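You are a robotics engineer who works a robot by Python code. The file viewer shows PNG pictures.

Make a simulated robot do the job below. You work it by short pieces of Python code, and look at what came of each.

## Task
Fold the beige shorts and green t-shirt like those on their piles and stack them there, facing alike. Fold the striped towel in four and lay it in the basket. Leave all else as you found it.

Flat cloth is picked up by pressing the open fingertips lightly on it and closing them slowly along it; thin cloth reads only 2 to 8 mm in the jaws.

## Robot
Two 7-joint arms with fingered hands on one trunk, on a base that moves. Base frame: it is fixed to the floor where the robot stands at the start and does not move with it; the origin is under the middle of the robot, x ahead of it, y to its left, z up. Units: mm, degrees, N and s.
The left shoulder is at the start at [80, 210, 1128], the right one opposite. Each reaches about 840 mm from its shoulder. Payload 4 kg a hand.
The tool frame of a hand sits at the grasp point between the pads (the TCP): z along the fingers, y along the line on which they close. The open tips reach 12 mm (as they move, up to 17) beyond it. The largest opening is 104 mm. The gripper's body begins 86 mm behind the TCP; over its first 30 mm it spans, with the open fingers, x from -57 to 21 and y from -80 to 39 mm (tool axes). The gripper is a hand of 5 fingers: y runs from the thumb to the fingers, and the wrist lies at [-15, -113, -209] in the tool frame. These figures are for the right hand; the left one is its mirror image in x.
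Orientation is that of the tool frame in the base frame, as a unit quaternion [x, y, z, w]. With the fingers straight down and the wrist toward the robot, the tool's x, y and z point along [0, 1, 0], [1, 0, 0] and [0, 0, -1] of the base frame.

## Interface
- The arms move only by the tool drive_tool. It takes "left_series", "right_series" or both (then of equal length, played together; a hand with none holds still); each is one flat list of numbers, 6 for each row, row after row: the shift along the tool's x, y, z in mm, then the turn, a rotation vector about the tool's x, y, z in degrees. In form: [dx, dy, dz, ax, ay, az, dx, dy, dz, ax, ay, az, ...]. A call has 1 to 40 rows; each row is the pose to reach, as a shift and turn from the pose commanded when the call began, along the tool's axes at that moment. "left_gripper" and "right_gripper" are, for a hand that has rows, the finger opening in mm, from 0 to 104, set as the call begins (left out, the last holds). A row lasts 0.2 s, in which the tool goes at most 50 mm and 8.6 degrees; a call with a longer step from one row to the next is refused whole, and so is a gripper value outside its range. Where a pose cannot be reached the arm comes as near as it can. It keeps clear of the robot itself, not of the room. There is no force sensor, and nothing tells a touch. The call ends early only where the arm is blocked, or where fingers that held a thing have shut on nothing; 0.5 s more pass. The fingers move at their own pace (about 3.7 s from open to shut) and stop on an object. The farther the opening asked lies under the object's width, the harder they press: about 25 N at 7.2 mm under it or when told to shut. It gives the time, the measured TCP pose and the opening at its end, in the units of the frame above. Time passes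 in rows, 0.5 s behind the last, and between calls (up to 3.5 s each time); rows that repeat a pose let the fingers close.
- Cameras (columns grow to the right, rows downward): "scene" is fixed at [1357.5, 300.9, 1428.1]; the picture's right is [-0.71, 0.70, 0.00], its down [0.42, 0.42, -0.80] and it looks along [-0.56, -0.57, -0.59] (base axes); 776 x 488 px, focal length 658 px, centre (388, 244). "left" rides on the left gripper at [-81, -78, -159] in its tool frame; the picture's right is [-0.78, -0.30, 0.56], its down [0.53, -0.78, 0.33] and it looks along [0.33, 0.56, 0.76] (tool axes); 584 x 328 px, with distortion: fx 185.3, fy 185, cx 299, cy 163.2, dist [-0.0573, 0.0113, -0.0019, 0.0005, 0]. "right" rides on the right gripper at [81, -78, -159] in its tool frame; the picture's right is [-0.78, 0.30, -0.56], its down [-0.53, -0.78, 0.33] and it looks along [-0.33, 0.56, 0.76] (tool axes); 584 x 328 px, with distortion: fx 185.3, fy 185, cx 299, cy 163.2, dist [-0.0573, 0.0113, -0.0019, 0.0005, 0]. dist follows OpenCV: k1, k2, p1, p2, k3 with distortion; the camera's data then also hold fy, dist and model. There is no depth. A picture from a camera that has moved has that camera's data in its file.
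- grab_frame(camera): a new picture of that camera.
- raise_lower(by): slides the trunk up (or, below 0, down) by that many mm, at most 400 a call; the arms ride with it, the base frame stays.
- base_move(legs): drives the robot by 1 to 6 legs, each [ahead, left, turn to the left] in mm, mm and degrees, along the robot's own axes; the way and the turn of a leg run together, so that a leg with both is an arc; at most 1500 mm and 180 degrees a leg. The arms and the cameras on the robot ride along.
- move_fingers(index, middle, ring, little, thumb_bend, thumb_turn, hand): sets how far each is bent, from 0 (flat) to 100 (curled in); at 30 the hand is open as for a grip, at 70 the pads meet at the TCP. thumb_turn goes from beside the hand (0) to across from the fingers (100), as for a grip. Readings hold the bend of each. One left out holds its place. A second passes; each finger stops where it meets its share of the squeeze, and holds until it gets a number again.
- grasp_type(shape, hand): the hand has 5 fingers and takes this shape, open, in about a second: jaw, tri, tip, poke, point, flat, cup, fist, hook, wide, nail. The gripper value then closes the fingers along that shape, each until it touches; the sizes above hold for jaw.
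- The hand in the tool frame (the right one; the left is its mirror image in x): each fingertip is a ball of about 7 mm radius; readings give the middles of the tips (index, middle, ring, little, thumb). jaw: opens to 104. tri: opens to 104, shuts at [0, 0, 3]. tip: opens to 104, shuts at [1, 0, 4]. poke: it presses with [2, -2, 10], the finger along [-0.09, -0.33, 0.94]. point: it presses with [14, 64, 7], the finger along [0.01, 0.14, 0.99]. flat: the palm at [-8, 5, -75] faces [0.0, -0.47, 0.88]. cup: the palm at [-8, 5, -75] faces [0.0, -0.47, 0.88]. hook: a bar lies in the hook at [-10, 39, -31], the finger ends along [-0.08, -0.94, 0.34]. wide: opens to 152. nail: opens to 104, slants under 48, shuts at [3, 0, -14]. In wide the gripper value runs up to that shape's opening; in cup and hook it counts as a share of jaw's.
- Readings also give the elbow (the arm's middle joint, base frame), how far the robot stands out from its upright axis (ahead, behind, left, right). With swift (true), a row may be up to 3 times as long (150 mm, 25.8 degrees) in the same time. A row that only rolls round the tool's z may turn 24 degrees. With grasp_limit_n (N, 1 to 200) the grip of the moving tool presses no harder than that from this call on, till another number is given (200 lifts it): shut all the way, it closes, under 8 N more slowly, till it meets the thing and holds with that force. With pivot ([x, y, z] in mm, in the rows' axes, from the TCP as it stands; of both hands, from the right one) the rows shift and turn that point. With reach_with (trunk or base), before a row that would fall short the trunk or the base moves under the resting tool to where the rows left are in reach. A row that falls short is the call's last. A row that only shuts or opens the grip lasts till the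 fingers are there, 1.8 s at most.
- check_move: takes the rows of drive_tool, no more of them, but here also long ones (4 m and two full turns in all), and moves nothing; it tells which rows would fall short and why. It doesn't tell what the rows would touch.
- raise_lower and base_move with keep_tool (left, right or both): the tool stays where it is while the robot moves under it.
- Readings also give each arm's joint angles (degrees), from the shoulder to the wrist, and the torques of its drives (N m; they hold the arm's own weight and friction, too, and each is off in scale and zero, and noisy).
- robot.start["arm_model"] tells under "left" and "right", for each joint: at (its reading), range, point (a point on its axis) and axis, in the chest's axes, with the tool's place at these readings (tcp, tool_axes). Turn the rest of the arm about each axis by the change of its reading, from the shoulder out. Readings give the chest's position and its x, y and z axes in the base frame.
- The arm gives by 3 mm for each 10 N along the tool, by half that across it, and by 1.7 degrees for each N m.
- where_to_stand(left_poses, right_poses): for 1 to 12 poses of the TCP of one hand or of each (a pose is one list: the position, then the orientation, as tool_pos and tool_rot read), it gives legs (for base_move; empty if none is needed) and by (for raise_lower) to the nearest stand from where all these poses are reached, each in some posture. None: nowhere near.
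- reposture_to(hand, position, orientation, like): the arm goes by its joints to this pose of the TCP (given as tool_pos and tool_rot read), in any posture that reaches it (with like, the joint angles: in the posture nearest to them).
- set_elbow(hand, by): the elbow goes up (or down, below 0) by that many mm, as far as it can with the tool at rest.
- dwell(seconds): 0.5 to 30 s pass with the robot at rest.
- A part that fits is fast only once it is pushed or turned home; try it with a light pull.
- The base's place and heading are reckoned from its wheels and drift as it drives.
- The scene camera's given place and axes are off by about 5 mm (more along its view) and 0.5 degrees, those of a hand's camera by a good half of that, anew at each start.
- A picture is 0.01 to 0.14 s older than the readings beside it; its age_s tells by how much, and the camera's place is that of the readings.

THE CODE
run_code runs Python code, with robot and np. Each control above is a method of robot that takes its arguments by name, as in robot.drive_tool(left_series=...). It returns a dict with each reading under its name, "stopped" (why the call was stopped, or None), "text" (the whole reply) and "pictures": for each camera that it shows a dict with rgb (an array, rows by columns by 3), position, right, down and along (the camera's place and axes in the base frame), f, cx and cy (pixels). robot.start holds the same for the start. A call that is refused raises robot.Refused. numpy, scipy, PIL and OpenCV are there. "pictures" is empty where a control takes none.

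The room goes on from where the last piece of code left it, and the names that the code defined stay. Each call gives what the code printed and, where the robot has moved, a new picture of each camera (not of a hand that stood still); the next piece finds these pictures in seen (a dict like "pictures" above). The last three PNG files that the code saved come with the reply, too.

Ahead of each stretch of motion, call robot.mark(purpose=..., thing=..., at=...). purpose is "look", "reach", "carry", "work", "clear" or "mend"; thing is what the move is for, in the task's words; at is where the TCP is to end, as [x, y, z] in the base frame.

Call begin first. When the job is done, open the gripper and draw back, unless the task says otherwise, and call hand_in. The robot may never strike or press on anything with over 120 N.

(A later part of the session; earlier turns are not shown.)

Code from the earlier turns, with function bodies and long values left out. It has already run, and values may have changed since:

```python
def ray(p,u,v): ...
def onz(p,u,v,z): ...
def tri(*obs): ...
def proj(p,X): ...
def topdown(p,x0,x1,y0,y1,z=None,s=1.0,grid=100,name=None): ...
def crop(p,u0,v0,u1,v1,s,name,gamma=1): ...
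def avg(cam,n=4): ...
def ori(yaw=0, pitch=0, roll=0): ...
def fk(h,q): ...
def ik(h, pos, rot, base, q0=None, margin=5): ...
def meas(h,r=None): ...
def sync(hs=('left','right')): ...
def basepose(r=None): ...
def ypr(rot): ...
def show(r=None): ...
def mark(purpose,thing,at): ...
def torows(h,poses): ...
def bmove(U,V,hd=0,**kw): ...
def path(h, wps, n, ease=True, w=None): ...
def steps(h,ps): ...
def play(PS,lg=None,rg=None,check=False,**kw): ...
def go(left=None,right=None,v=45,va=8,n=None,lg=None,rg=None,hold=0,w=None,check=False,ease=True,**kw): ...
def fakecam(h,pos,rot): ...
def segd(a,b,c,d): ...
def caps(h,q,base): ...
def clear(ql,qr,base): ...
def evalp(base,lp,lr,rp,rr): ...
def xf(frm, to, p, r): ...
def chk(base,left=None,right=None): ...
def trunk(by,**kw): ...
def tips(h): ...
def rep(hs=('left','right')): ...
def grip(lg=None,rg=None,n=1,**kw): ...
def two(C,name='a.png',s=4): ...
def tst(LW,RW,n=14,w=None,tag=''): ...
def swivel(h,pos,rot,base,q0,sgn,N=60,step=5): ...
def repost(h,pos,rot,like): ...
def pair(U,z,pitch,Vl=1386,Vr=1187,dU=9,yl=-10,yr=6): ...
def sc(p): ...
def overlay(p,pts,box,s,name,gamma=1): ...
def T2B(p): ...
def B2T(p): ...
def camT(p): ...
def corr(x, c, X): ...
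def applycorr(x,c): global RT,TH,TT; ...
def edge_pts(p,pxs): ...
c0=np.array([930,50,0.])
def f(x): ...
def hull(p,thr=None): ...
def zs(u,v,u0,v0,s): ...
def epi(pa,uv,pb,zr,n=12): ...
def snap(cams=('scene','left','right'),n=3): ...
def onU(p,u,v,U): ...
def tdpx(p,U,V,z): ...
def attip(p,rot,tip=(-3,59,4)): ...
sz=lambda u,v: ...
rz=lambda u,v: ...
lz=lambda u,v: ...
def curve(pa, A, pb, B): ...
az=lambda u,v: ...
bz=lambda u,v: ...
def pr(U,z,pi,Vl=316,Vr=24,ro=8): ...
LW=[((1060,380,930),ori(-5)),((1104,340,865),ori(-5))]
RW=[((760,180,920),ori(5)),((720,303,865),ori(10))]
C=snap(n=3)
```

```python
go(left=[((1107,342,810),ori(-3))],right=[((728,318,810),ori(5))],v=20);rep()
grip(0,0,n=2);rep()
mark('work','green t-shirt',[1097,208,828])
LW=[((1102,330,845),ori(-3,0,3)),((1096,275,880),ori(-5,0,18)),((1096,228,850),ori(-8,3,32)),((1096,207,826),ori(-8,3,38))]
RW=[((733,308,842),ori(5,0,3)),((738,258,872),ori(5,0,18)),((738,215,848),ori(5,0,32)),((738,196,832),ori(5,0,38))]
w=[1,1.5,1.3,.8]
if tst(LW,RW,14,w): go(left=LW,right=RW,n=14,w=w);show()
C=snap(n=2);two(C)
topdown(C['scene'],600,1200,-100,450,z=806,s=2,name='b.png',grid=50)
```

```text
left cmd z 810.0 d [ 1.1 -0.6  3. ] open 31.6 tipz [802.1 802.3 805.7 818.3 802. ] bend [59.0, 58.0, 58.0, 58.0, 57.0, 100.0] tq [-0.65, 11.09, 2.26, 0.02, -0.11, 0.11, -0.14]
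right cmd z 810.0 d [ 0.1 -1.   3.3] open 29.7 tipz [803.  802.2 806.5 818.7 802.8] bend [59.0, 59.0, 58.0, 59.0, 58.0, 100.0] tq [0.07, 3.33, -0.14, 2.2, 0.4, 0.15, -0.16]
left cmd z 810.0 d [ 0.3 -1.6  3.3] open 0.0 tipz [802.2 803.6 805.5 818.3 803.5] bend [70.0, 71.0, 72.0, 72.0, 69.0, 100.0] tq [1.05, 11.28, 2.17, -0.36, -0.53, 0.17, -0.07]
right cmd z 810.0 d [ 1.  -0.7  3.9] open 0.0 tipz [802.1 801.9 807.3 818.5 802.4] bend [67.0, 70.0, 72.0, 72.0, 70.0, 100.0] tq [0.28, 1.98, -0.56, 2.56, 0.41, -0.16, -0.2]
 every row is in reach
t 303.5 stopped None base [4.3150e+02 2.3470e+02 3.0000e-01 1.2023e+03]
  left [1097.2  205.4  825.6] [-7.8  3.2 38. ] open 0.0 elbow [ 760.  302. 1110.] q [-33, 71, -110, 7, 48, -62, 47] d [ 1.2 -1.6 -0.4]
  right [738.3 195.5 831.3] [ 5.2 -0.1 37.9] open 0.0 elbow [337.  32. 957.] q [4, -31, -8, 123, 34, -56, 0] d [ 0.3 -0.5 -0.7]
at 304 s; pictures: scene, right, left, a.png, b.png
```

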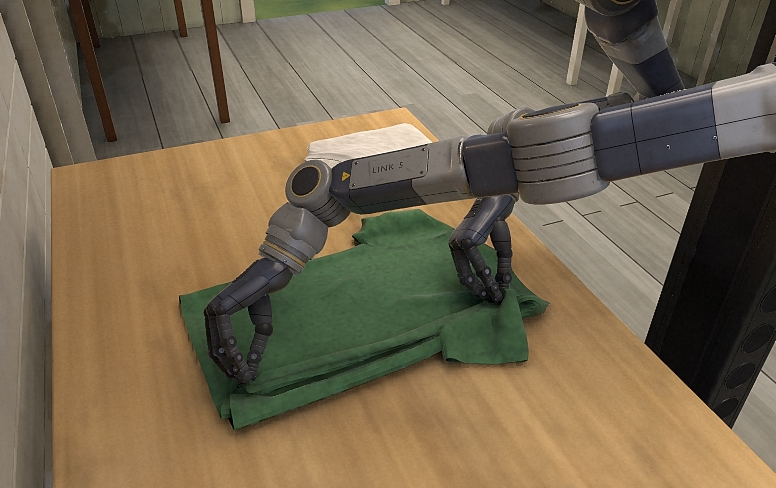

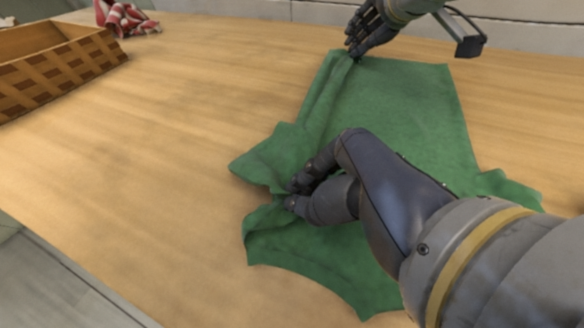

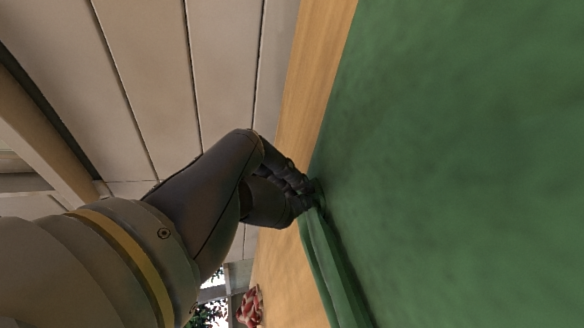

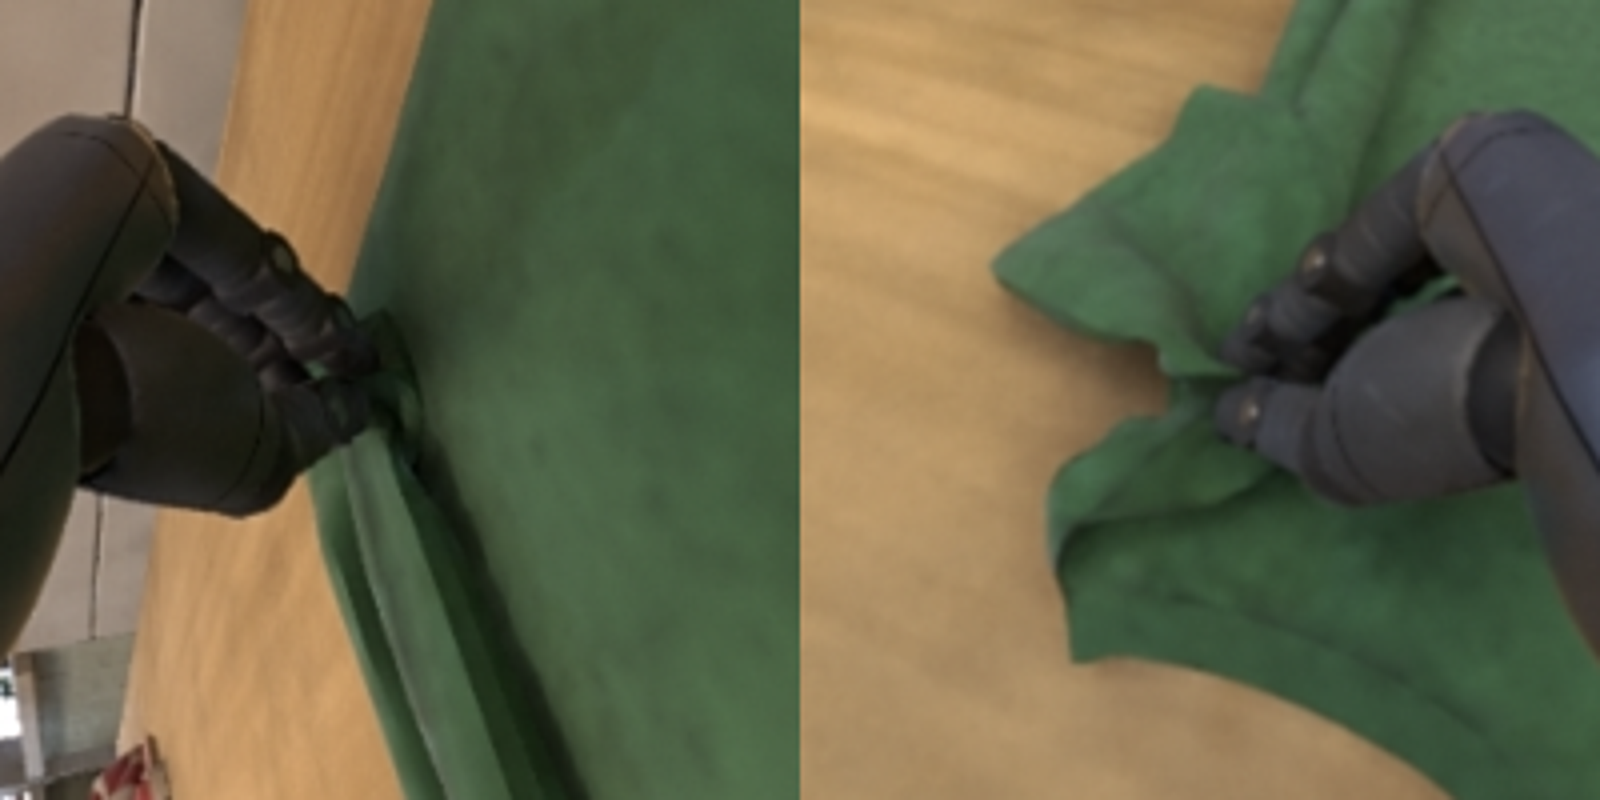

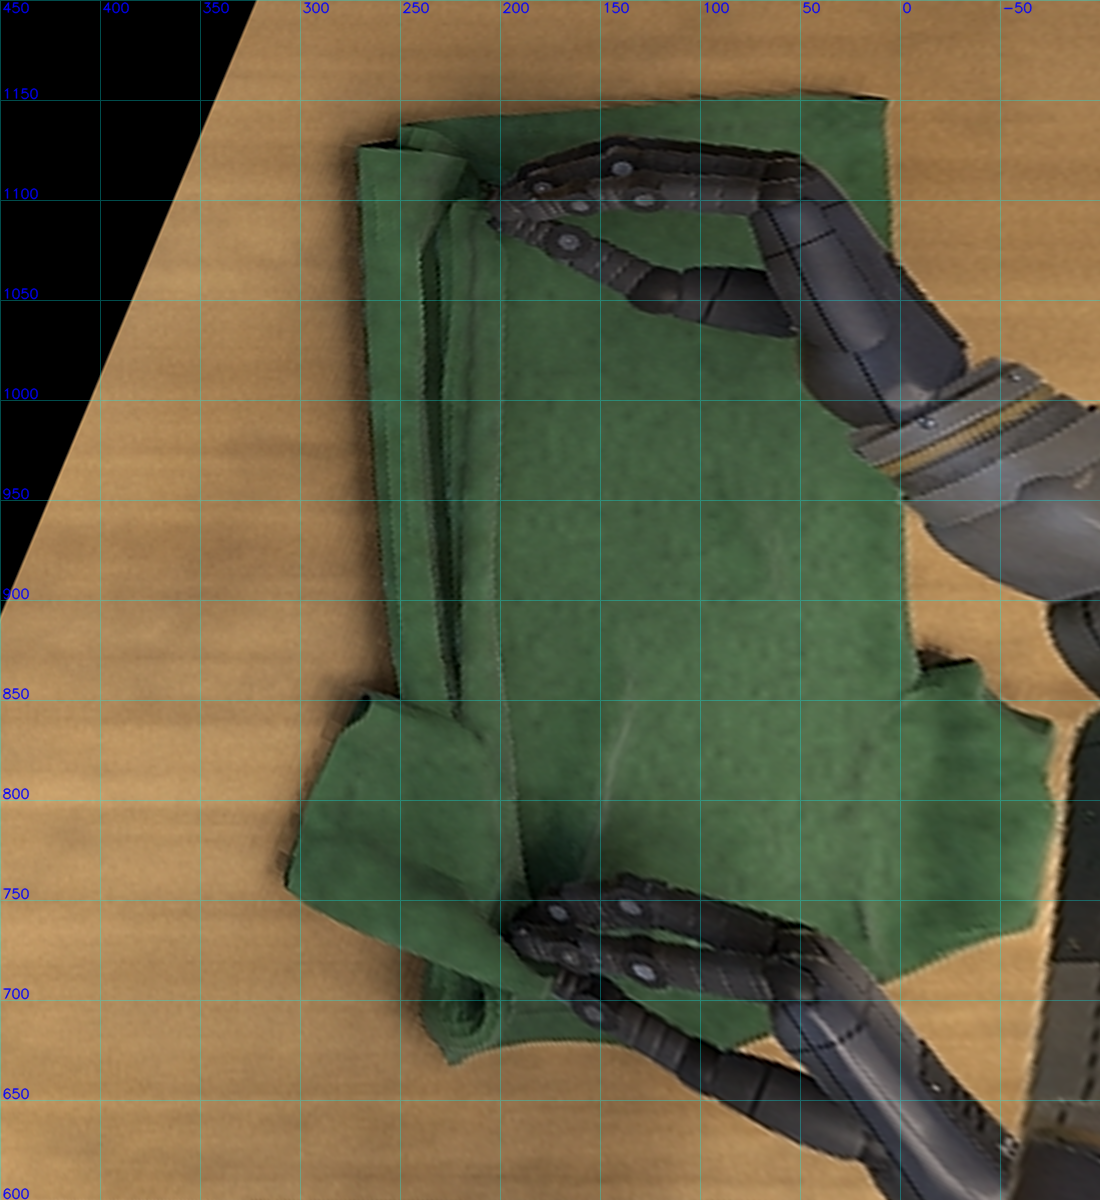

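```python
mark('mend','green t-shirt',[735,225,830])
LW=[((1097,235,842),ori(-8,3,30)),((1098,285,848),ori(-6,2,18))]
RW=[((736,245,845),ori(5,0,28)),((732,305,832),ori(5,0,12))]
go(left=LW,right=RW,v=20,w=[1,1])
C=snap(('scene','right'),1);topdown(C['scene'],600,1200,-100,450,z=806,s=1.5,name='a.png',grid=50)
LW=[((1097,250,843),ori(-8,3,30)),((1097,220,826),ori(-8,3,38))]
RW=[((733,265,838),ori(5,0,27)),((734,226,830),ori(5,0,38))]
go(left=LW,right=RW,v=18,w=[1,1]);show()
C=snap(n=2)
topdown(C['scene'],600,1200,-100,450,z=806,s=2,name='b.png',grid=50)
```

```text
t 307.7 stopped None base [4.3150e+02 2.3470e+02 3.0000e-01 1.2028e+03]
  left [1098.2  219.1  826.1] [-8.1  3.2 38.2] open 0.0 elbow [ 773.  322. 1118.] q [-28, 72, -112, 15, 48, -64, 50] d [ 1.2 -0.9  0.1]
  right [734.2 225.9 829.2] [ 5.   0.1 38. ] open 0.0 elbow [336.  25. 958.] q [2, -32, -15, 122, 26, -51, 7] d [ 0.2 -0.1 -0.8]
at 309 s; pictures: scene, right, left, a.png, b.png
```

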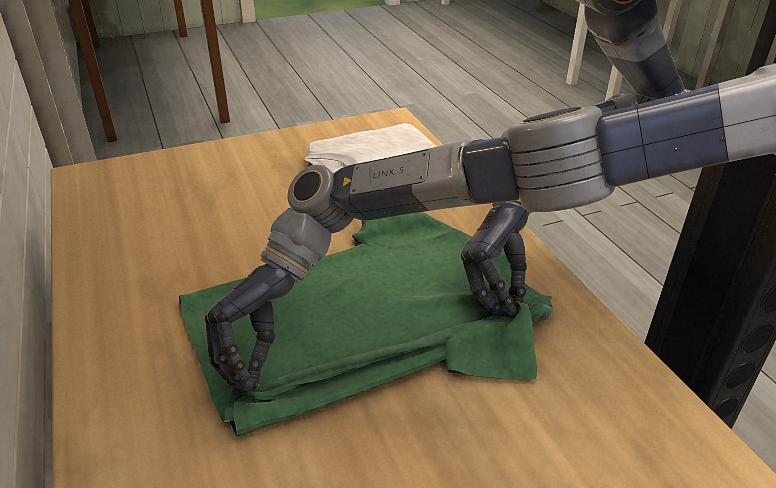

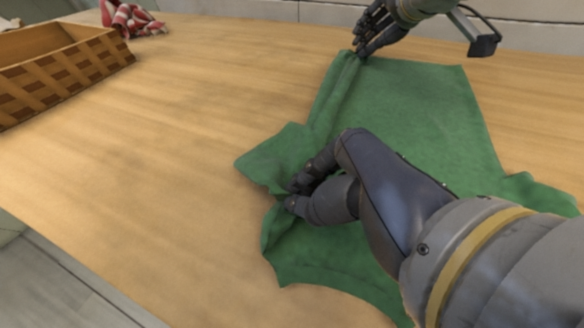

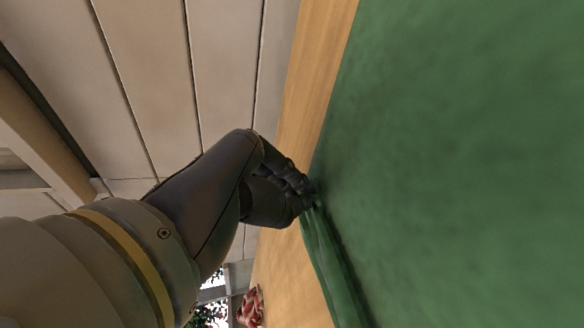

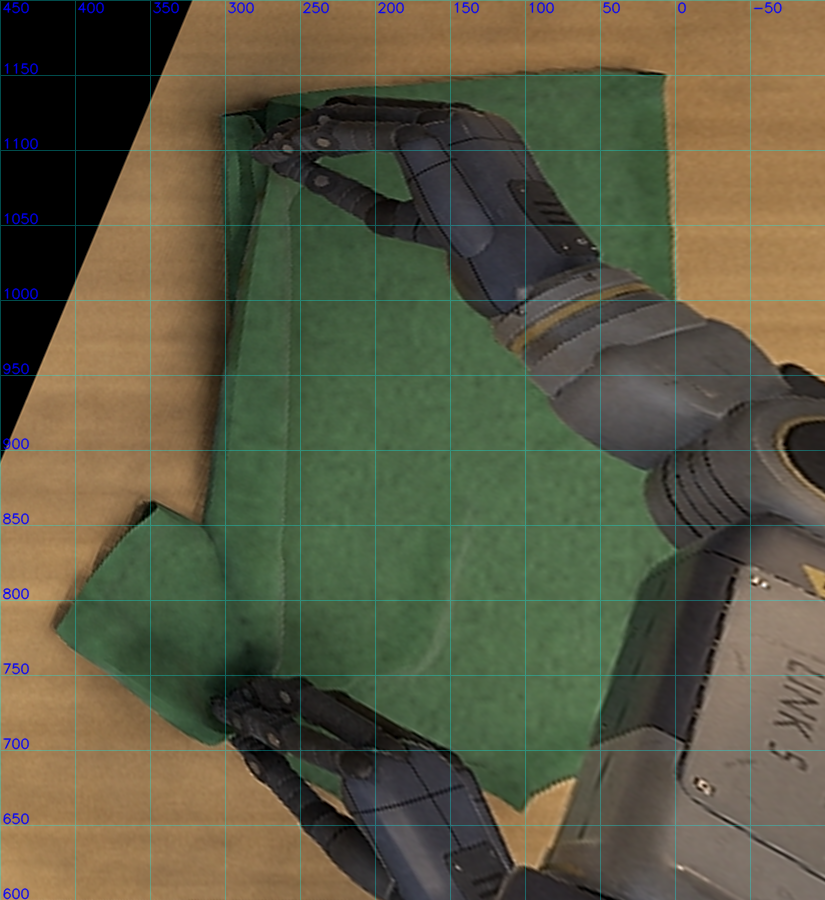

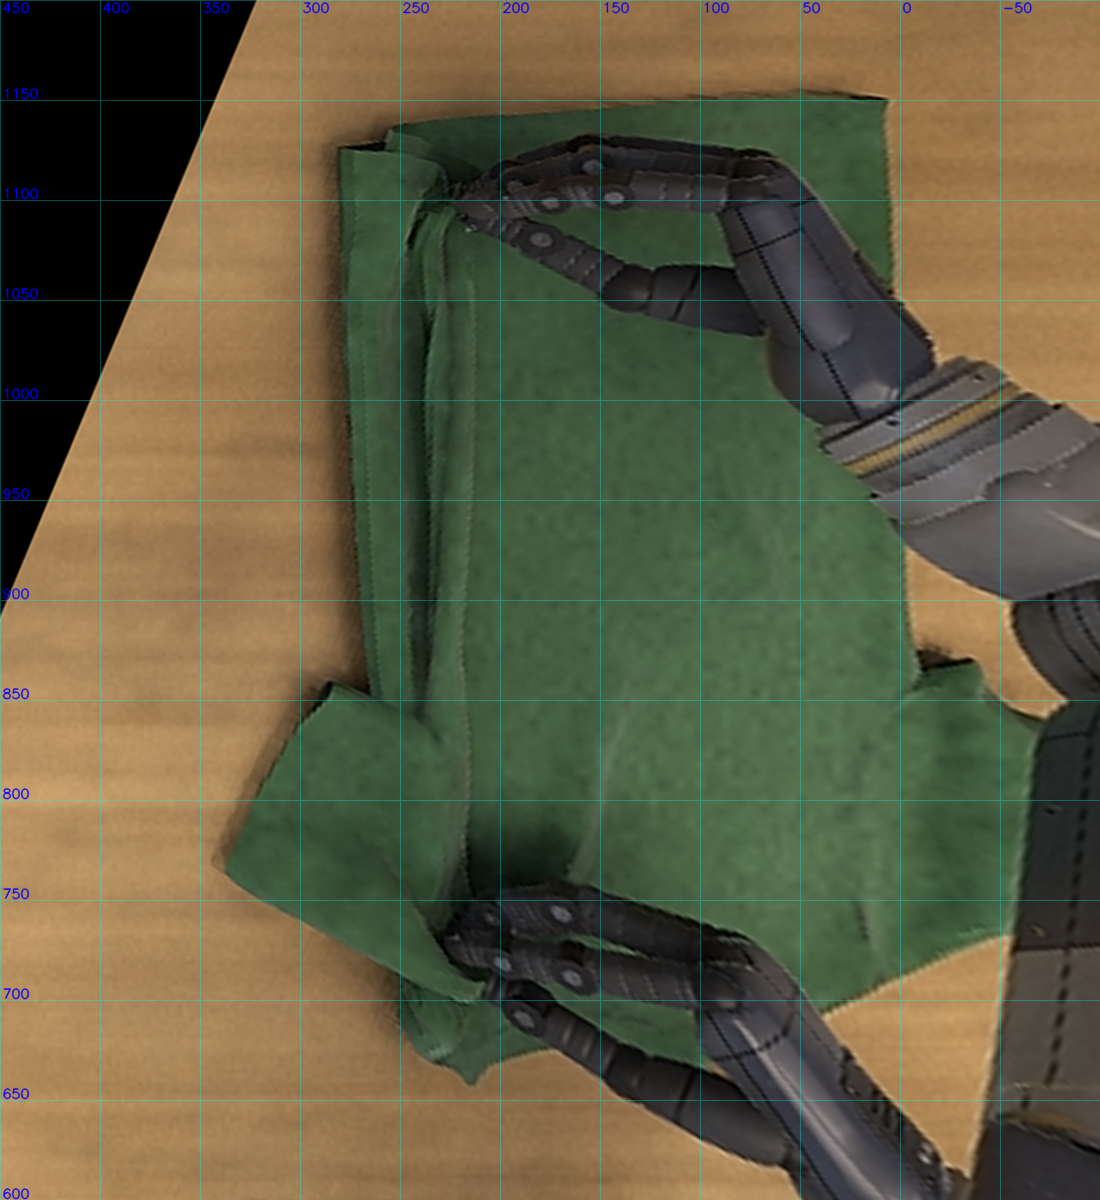

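```python
mark('clear','green t-shirt',[1050,420,960])
grip(26,26,n=1)
LW=[((1097,200,838),ori(-8,3,38)),((1085,215,890),ori(-8,3,25)),((1000,480,980),ori(0,0,0))]
RW=[((734,205,843),ori(5,0,38)),((745,205,890),ori(20,0,25)),((800,295,880),ori(65,0,0))]
if tst(LW,RW,16,[.6,1,2.5]): go(left=LW,right=RW,n=16,w=[.6,1,2.5],rg=36);show()
C=snap(n=3)
topdown(C['scene'],600,1200,-100,450,z=806,s=2,name='b.png',grid=50)
topdown(C['right'],650,950,150,450,z=804,s=3,name='a.png',grid=50)
```

```text
every row is in reach
t 315.1 stopped None base [4.3150e+02 2.3470e+02 3.0000e-01 1.2033e+03]
  left [1000.4  480.2  980.1] [-0.1 -0.1 -0.1] open 26.3 elbow [ 667.  697. 1237.] q [55, 96, -98, 95, 68, -55, 50] d [0.4 0.2 0.1]
  right [800.4 295.2 879.5] [65.  -0.1 -0. ] open 34.2 elbow [578.  33. 910.] q [-14, 16, -22, 108, 22, -89, -22] d [ 0.4  0.2 -0.5]
at 315 s; pictures: scene, right, left, b.png, a.png
```

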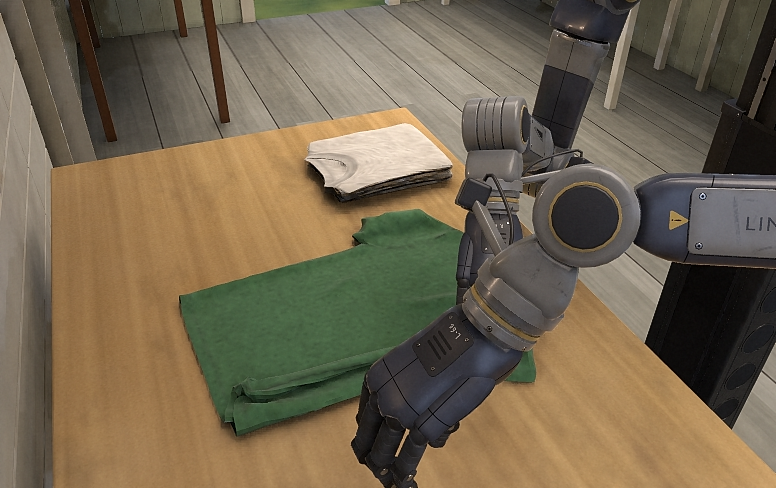

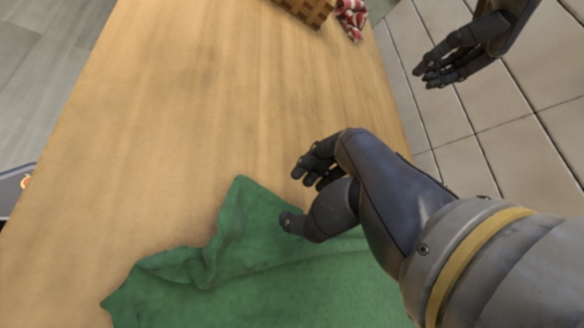

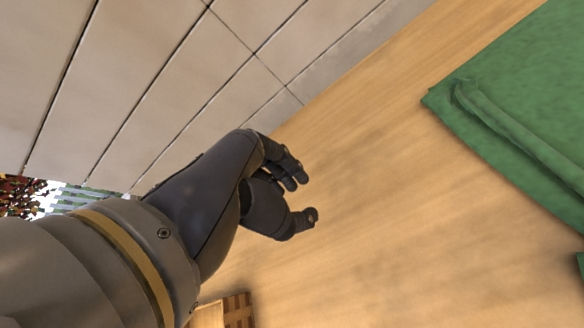

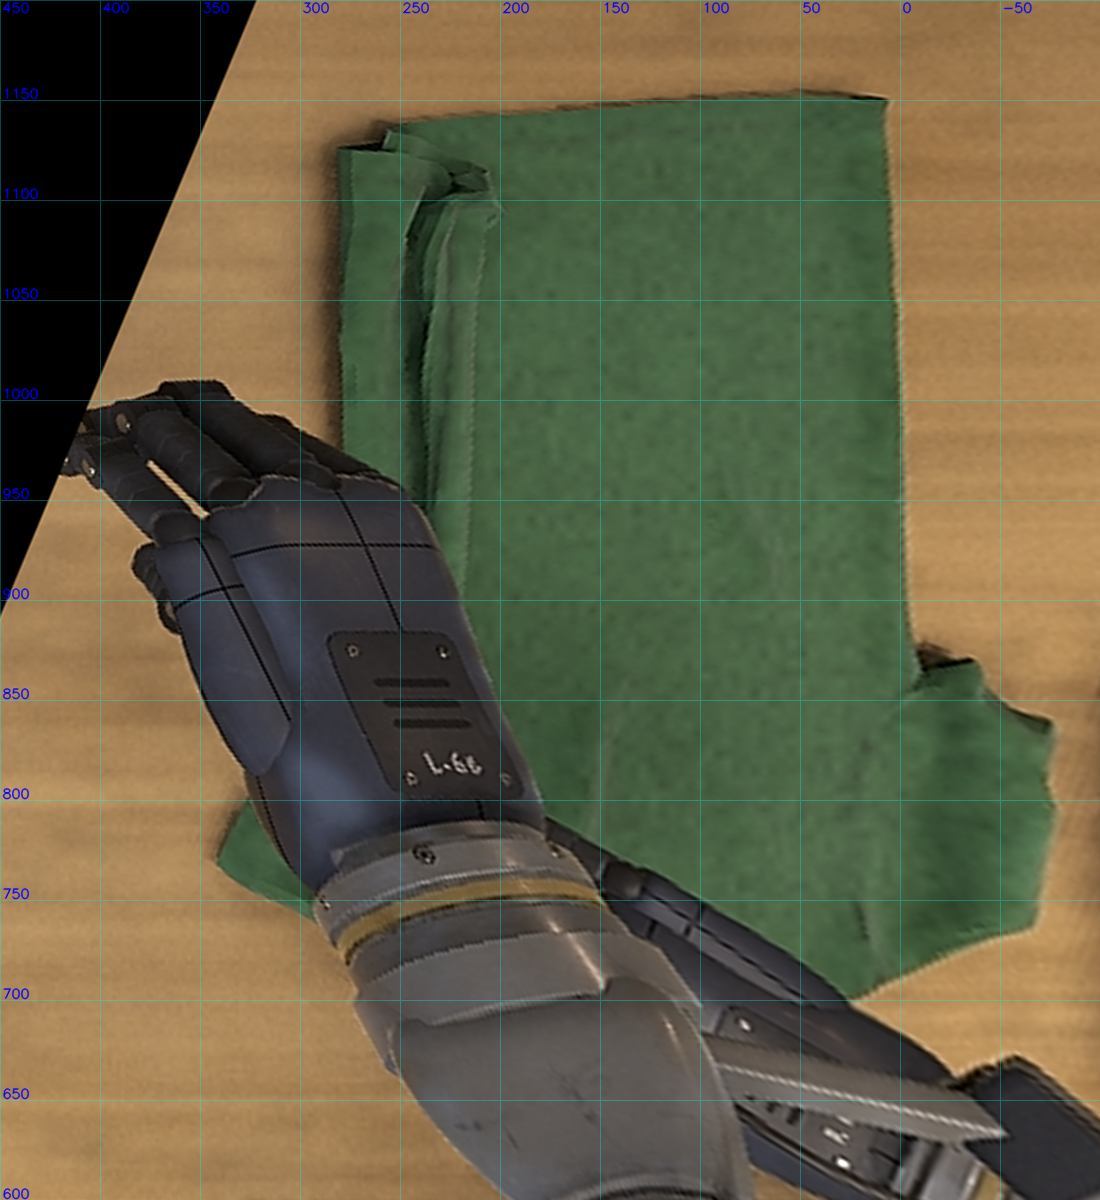

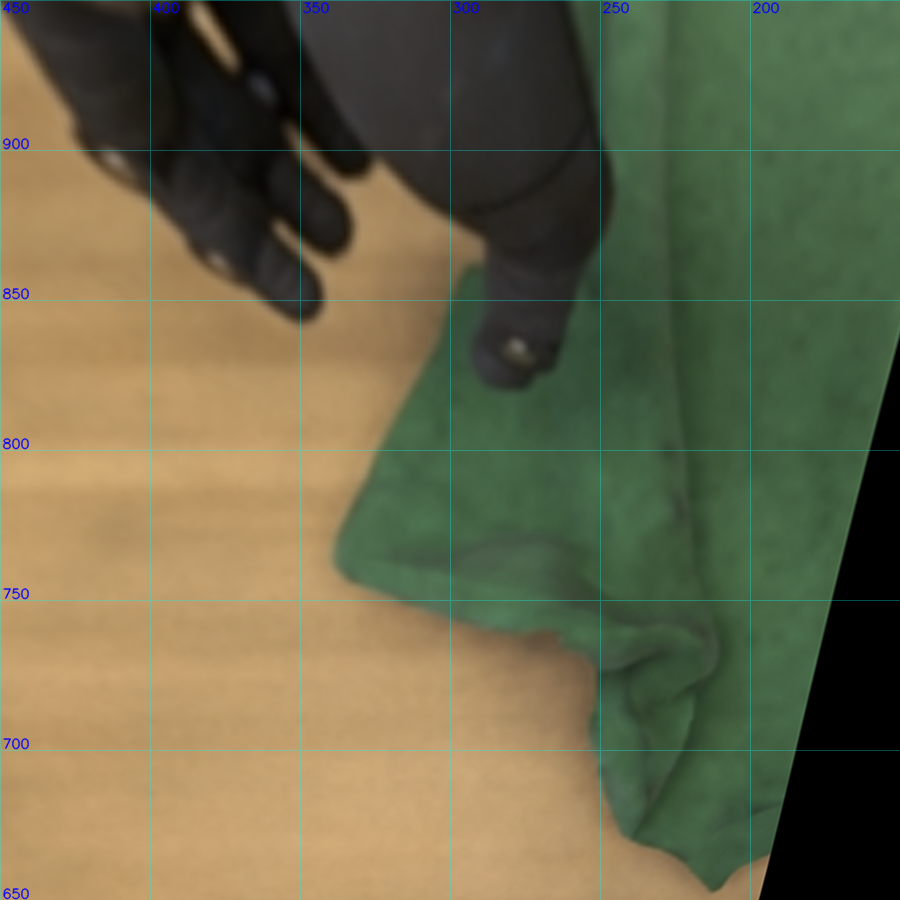

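```python
mark('reach','green t-shirt',[790,318,810])
go(right=[((790,317,840),ori(68)),((790,317,810),ori(68))],left=[((900,520,1000),ori(0,0,0))]*1 if False else None,v=22)
grip(rg=0,n=2);rep(['right'])
mark('work','green t-shirt',[790,108,830])
RW=[((790,300,855),ori(72,5)),((790,235,900),ori(82,18)),((788,165,870),ori(92,32)),((785,110,828),ori(98,42))]
LW=[((960,500,985),ori()),((920,520,990),ori()),((880,530,995),ori()),((850,540,1000),ori())]
w=[1,1.5,1.5,1.3]
if tst(LW,RW,16,w): go(left=LW,right=RW,n=16,w=w);show()
C=snap(n=2);two(C)
topdown(C['scene'],600,1200,-100,450,z=806,s=2,name='b.png',grid=50)
```

```text
right cmd z 810.0 d [ 0.2 -0.1  2.4] open 0.0 tipz [802.7 803.9 806.1 816.5 804.3] bend [71.0, 73.0, 72.0, 72.0, 63.0, 100.0] tq [0.21, 4.54, -0.56, 3.85, 0.25, 0.36, -0.22]
 every row is in reach
t 322.8 stopped None base [4.3150e+02 2.3470e+02 3.0000e-01 1.2022e+03]
  left [ 850.5  539.8 1000. ] [-0.1 -0.1 -0.1] open 26.3 elbow [ 502.  738. 1262.] q [88, 101, -94, 123, 72, -52, 45] d [ 0.5 -0.2  0. ]
  right [784.9 110.  827.9] [98.2 42.1  0. ] open 0.0 elbow [544. -18. 906.] q [42, 13, -24, 74, 82, -115, -99] d [-0.1  0.  -0.1]
at 323 s; pictures: scene, right, left, a.png, b.png
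```

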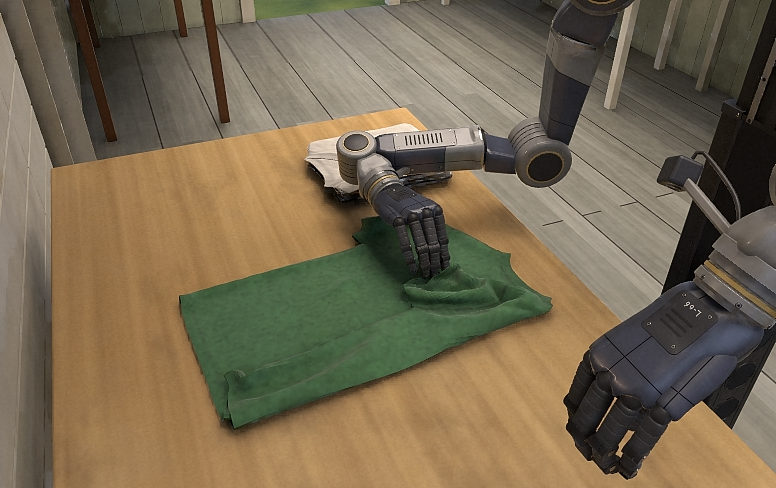

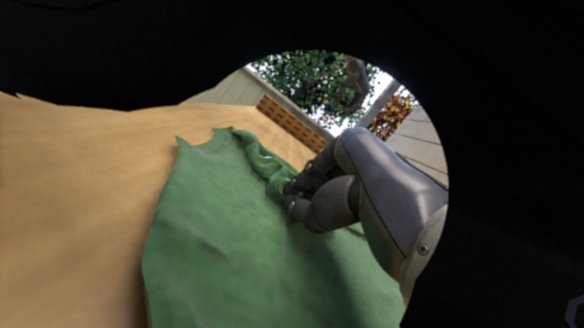

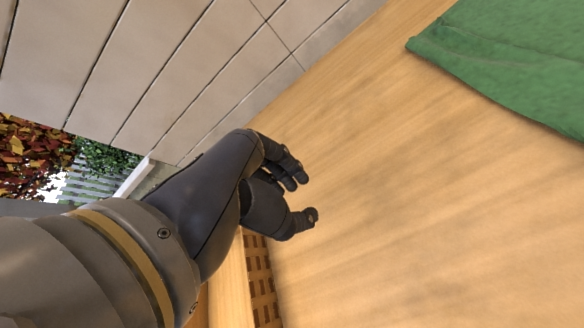

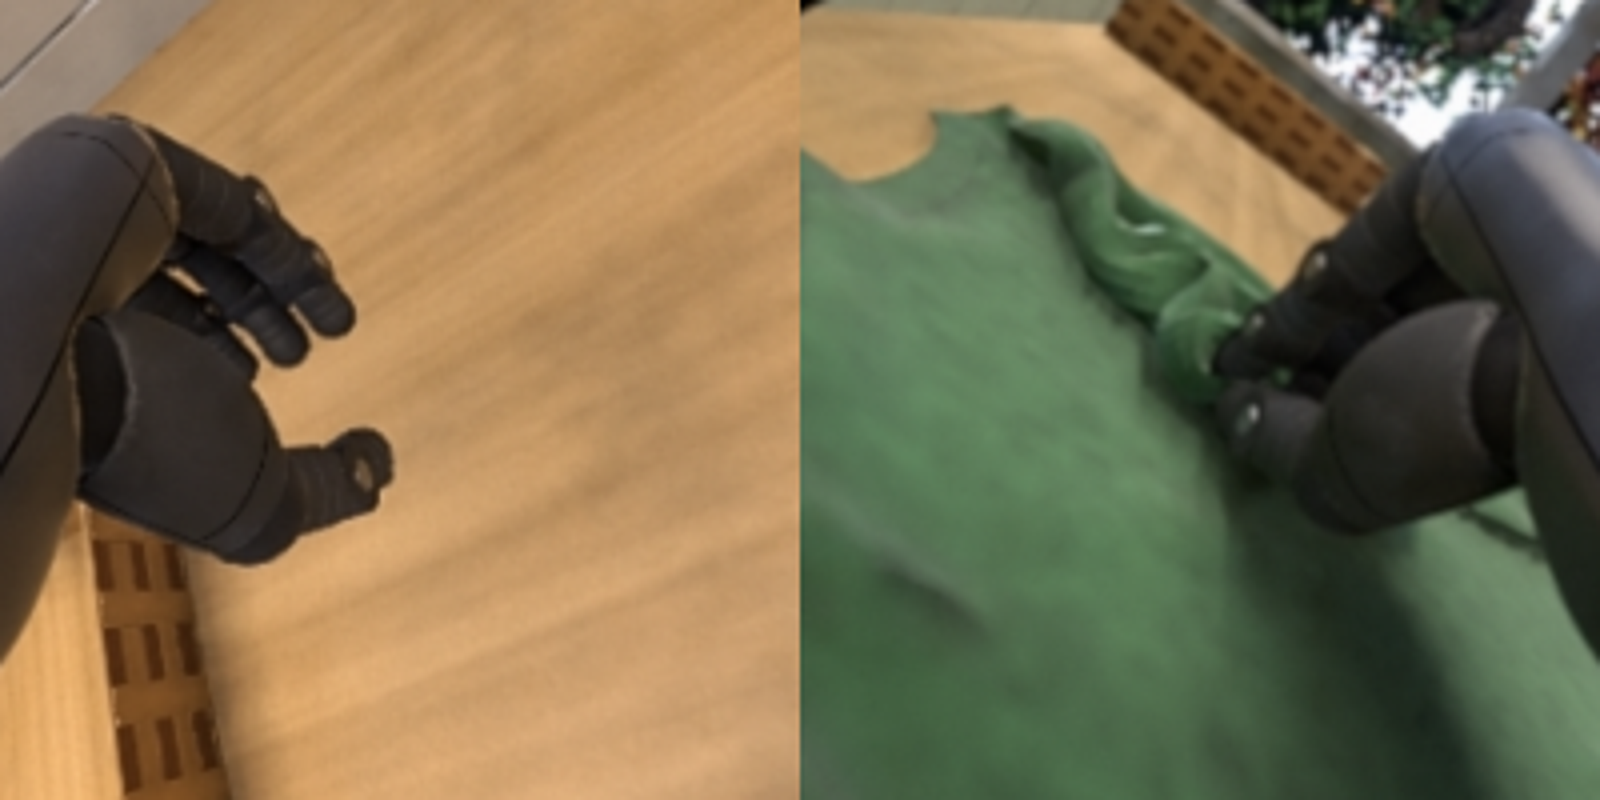

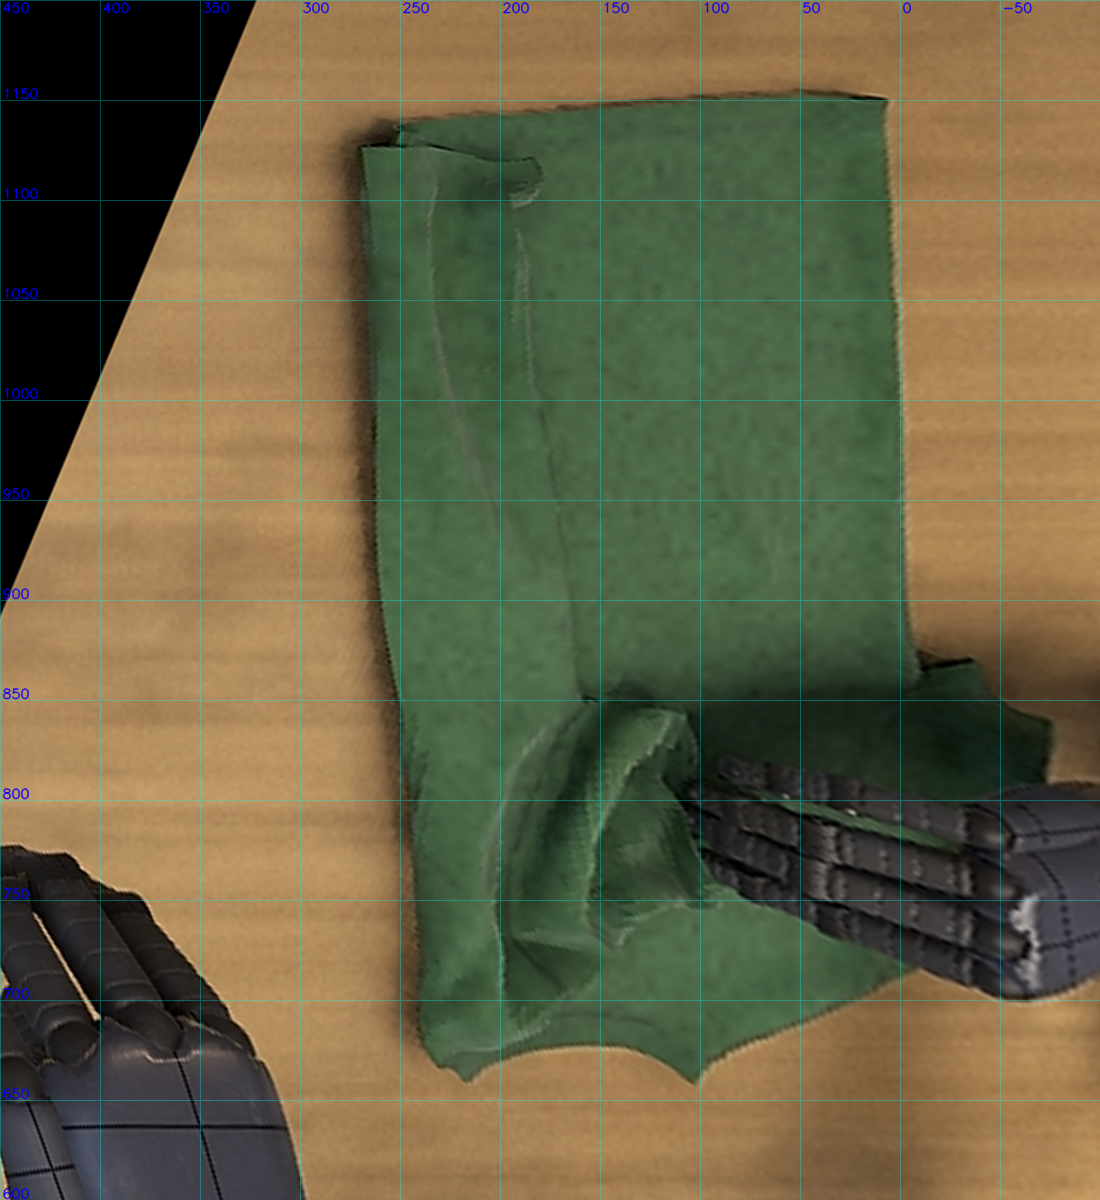

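```python
go(right=[((782,72,828),ori(92,33))],v=15)
C=snap(('scene',),1);topdown(C['scene'],600,1200,-100,450,z=806,s=1.5,name='a.png',grid=50)
mark('clear','green t-shirt',[760,20,930])
grip(rg=24,n=1)
RW=[((782,42,836),ori(90,30)),((775,25,890),ori(65,15)),((760,-30,950),ori(10,0))]
if tst(None,RW,14,[.6,1.2,2]): go(right=RW,n=14,w=[.6,1.2,2],rg=30);show()
C=snap(n=3)
topdown(C['scene'],600,1200,-100,450,z=806,s=2,name='b.png',grid=50)
```

```text
every row is in reach
Traceback (most recent call last):
  File "code84", line 7, in <module>
    if tst(None,RW,14,[.6,1.2,2]): go(right=RW,n=14,w=[.6,1.2,2],rg=30);show()
                                   ~~^^^^^^^^^^^^^^^^^^^^^^^^^^^^^^^^^^
  File "code7", line 44, in go
    r=play({h:ps[i:i+40] for h,ps in PS.items()},lg if i==0 else None,rg if i==0 else None,check,**kw)
  File "code7", line 28, in play
    r=robot.drive_tool(**args,**kw);ST8['r']=r
Refused: row 8 steps farther than a row can; nothing moved
at 326 s; pictures: scene, right, a.png
```

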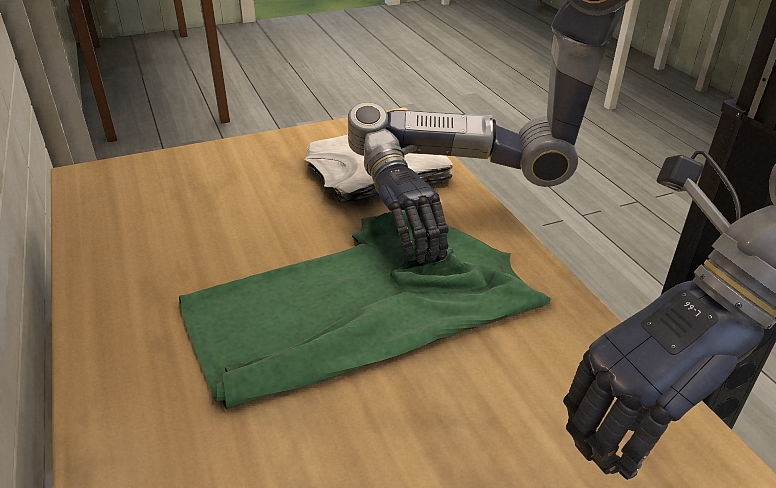

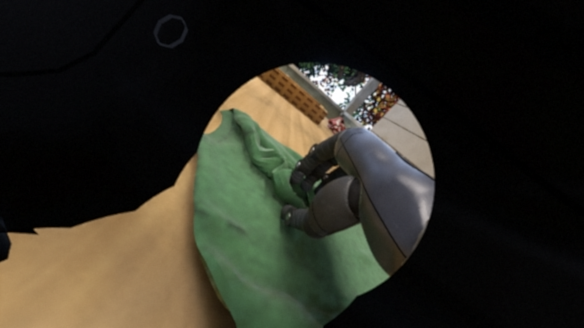

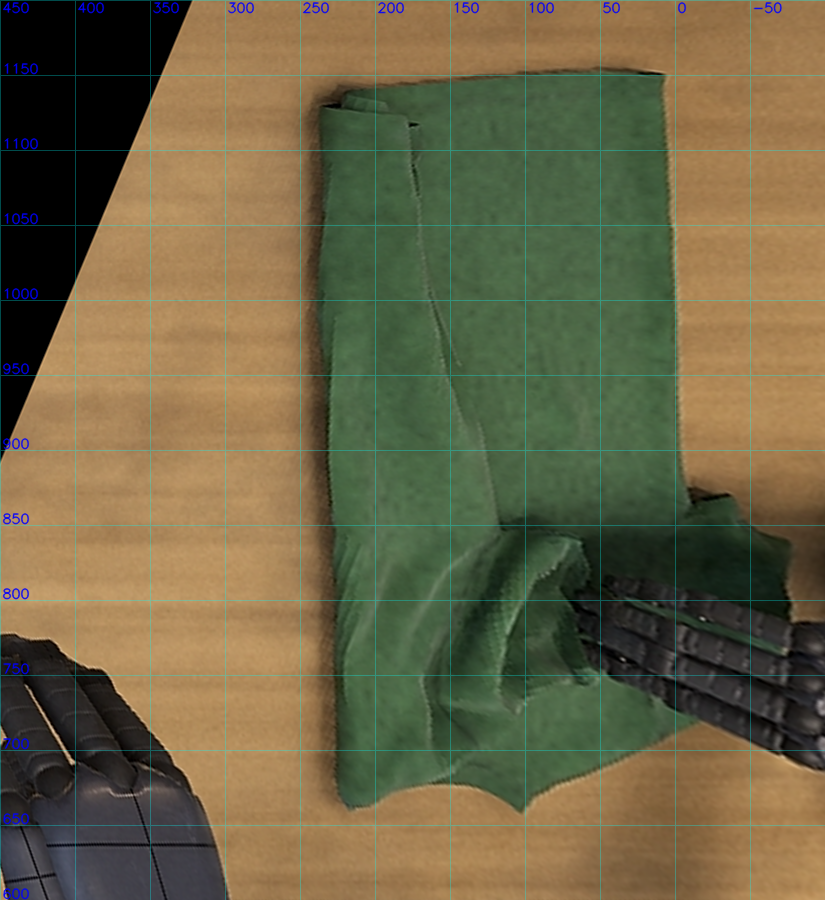

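```python
show()
C=snap(n=4)
crop(C['scene'],360,190,570,360,6,'a.png',.5);crop(C['right'],190,80,410,300,5,'b.png',.7)
topdown(C['scene'],600,1200,-100,450,z=806,s=2,name='c.png',grid=50)
```

```text
t 325.5 stopped None base [4.3150e+02 2.3470e+02 3.0000e-01 1.2021e+03]
  left [ 850.6  539.9 1000. ] [-0.1 -0.1 -0.1] open 26.3 elbow [ 502.  738. 1262.] q [88, 101, -94, 123, 72, -52, 45] d [ 0.6 -0.1  0. ]
  right [781.8  72.  827.3] [91.8 33.1  0.1] open 23.5 elbow [529. -17. 905.] q [53, 12, -30, 83, 75, -115, -96] d [-0.2  0.  -0.7]
at 326 s; pictures: a.png, b.png, c.png
```

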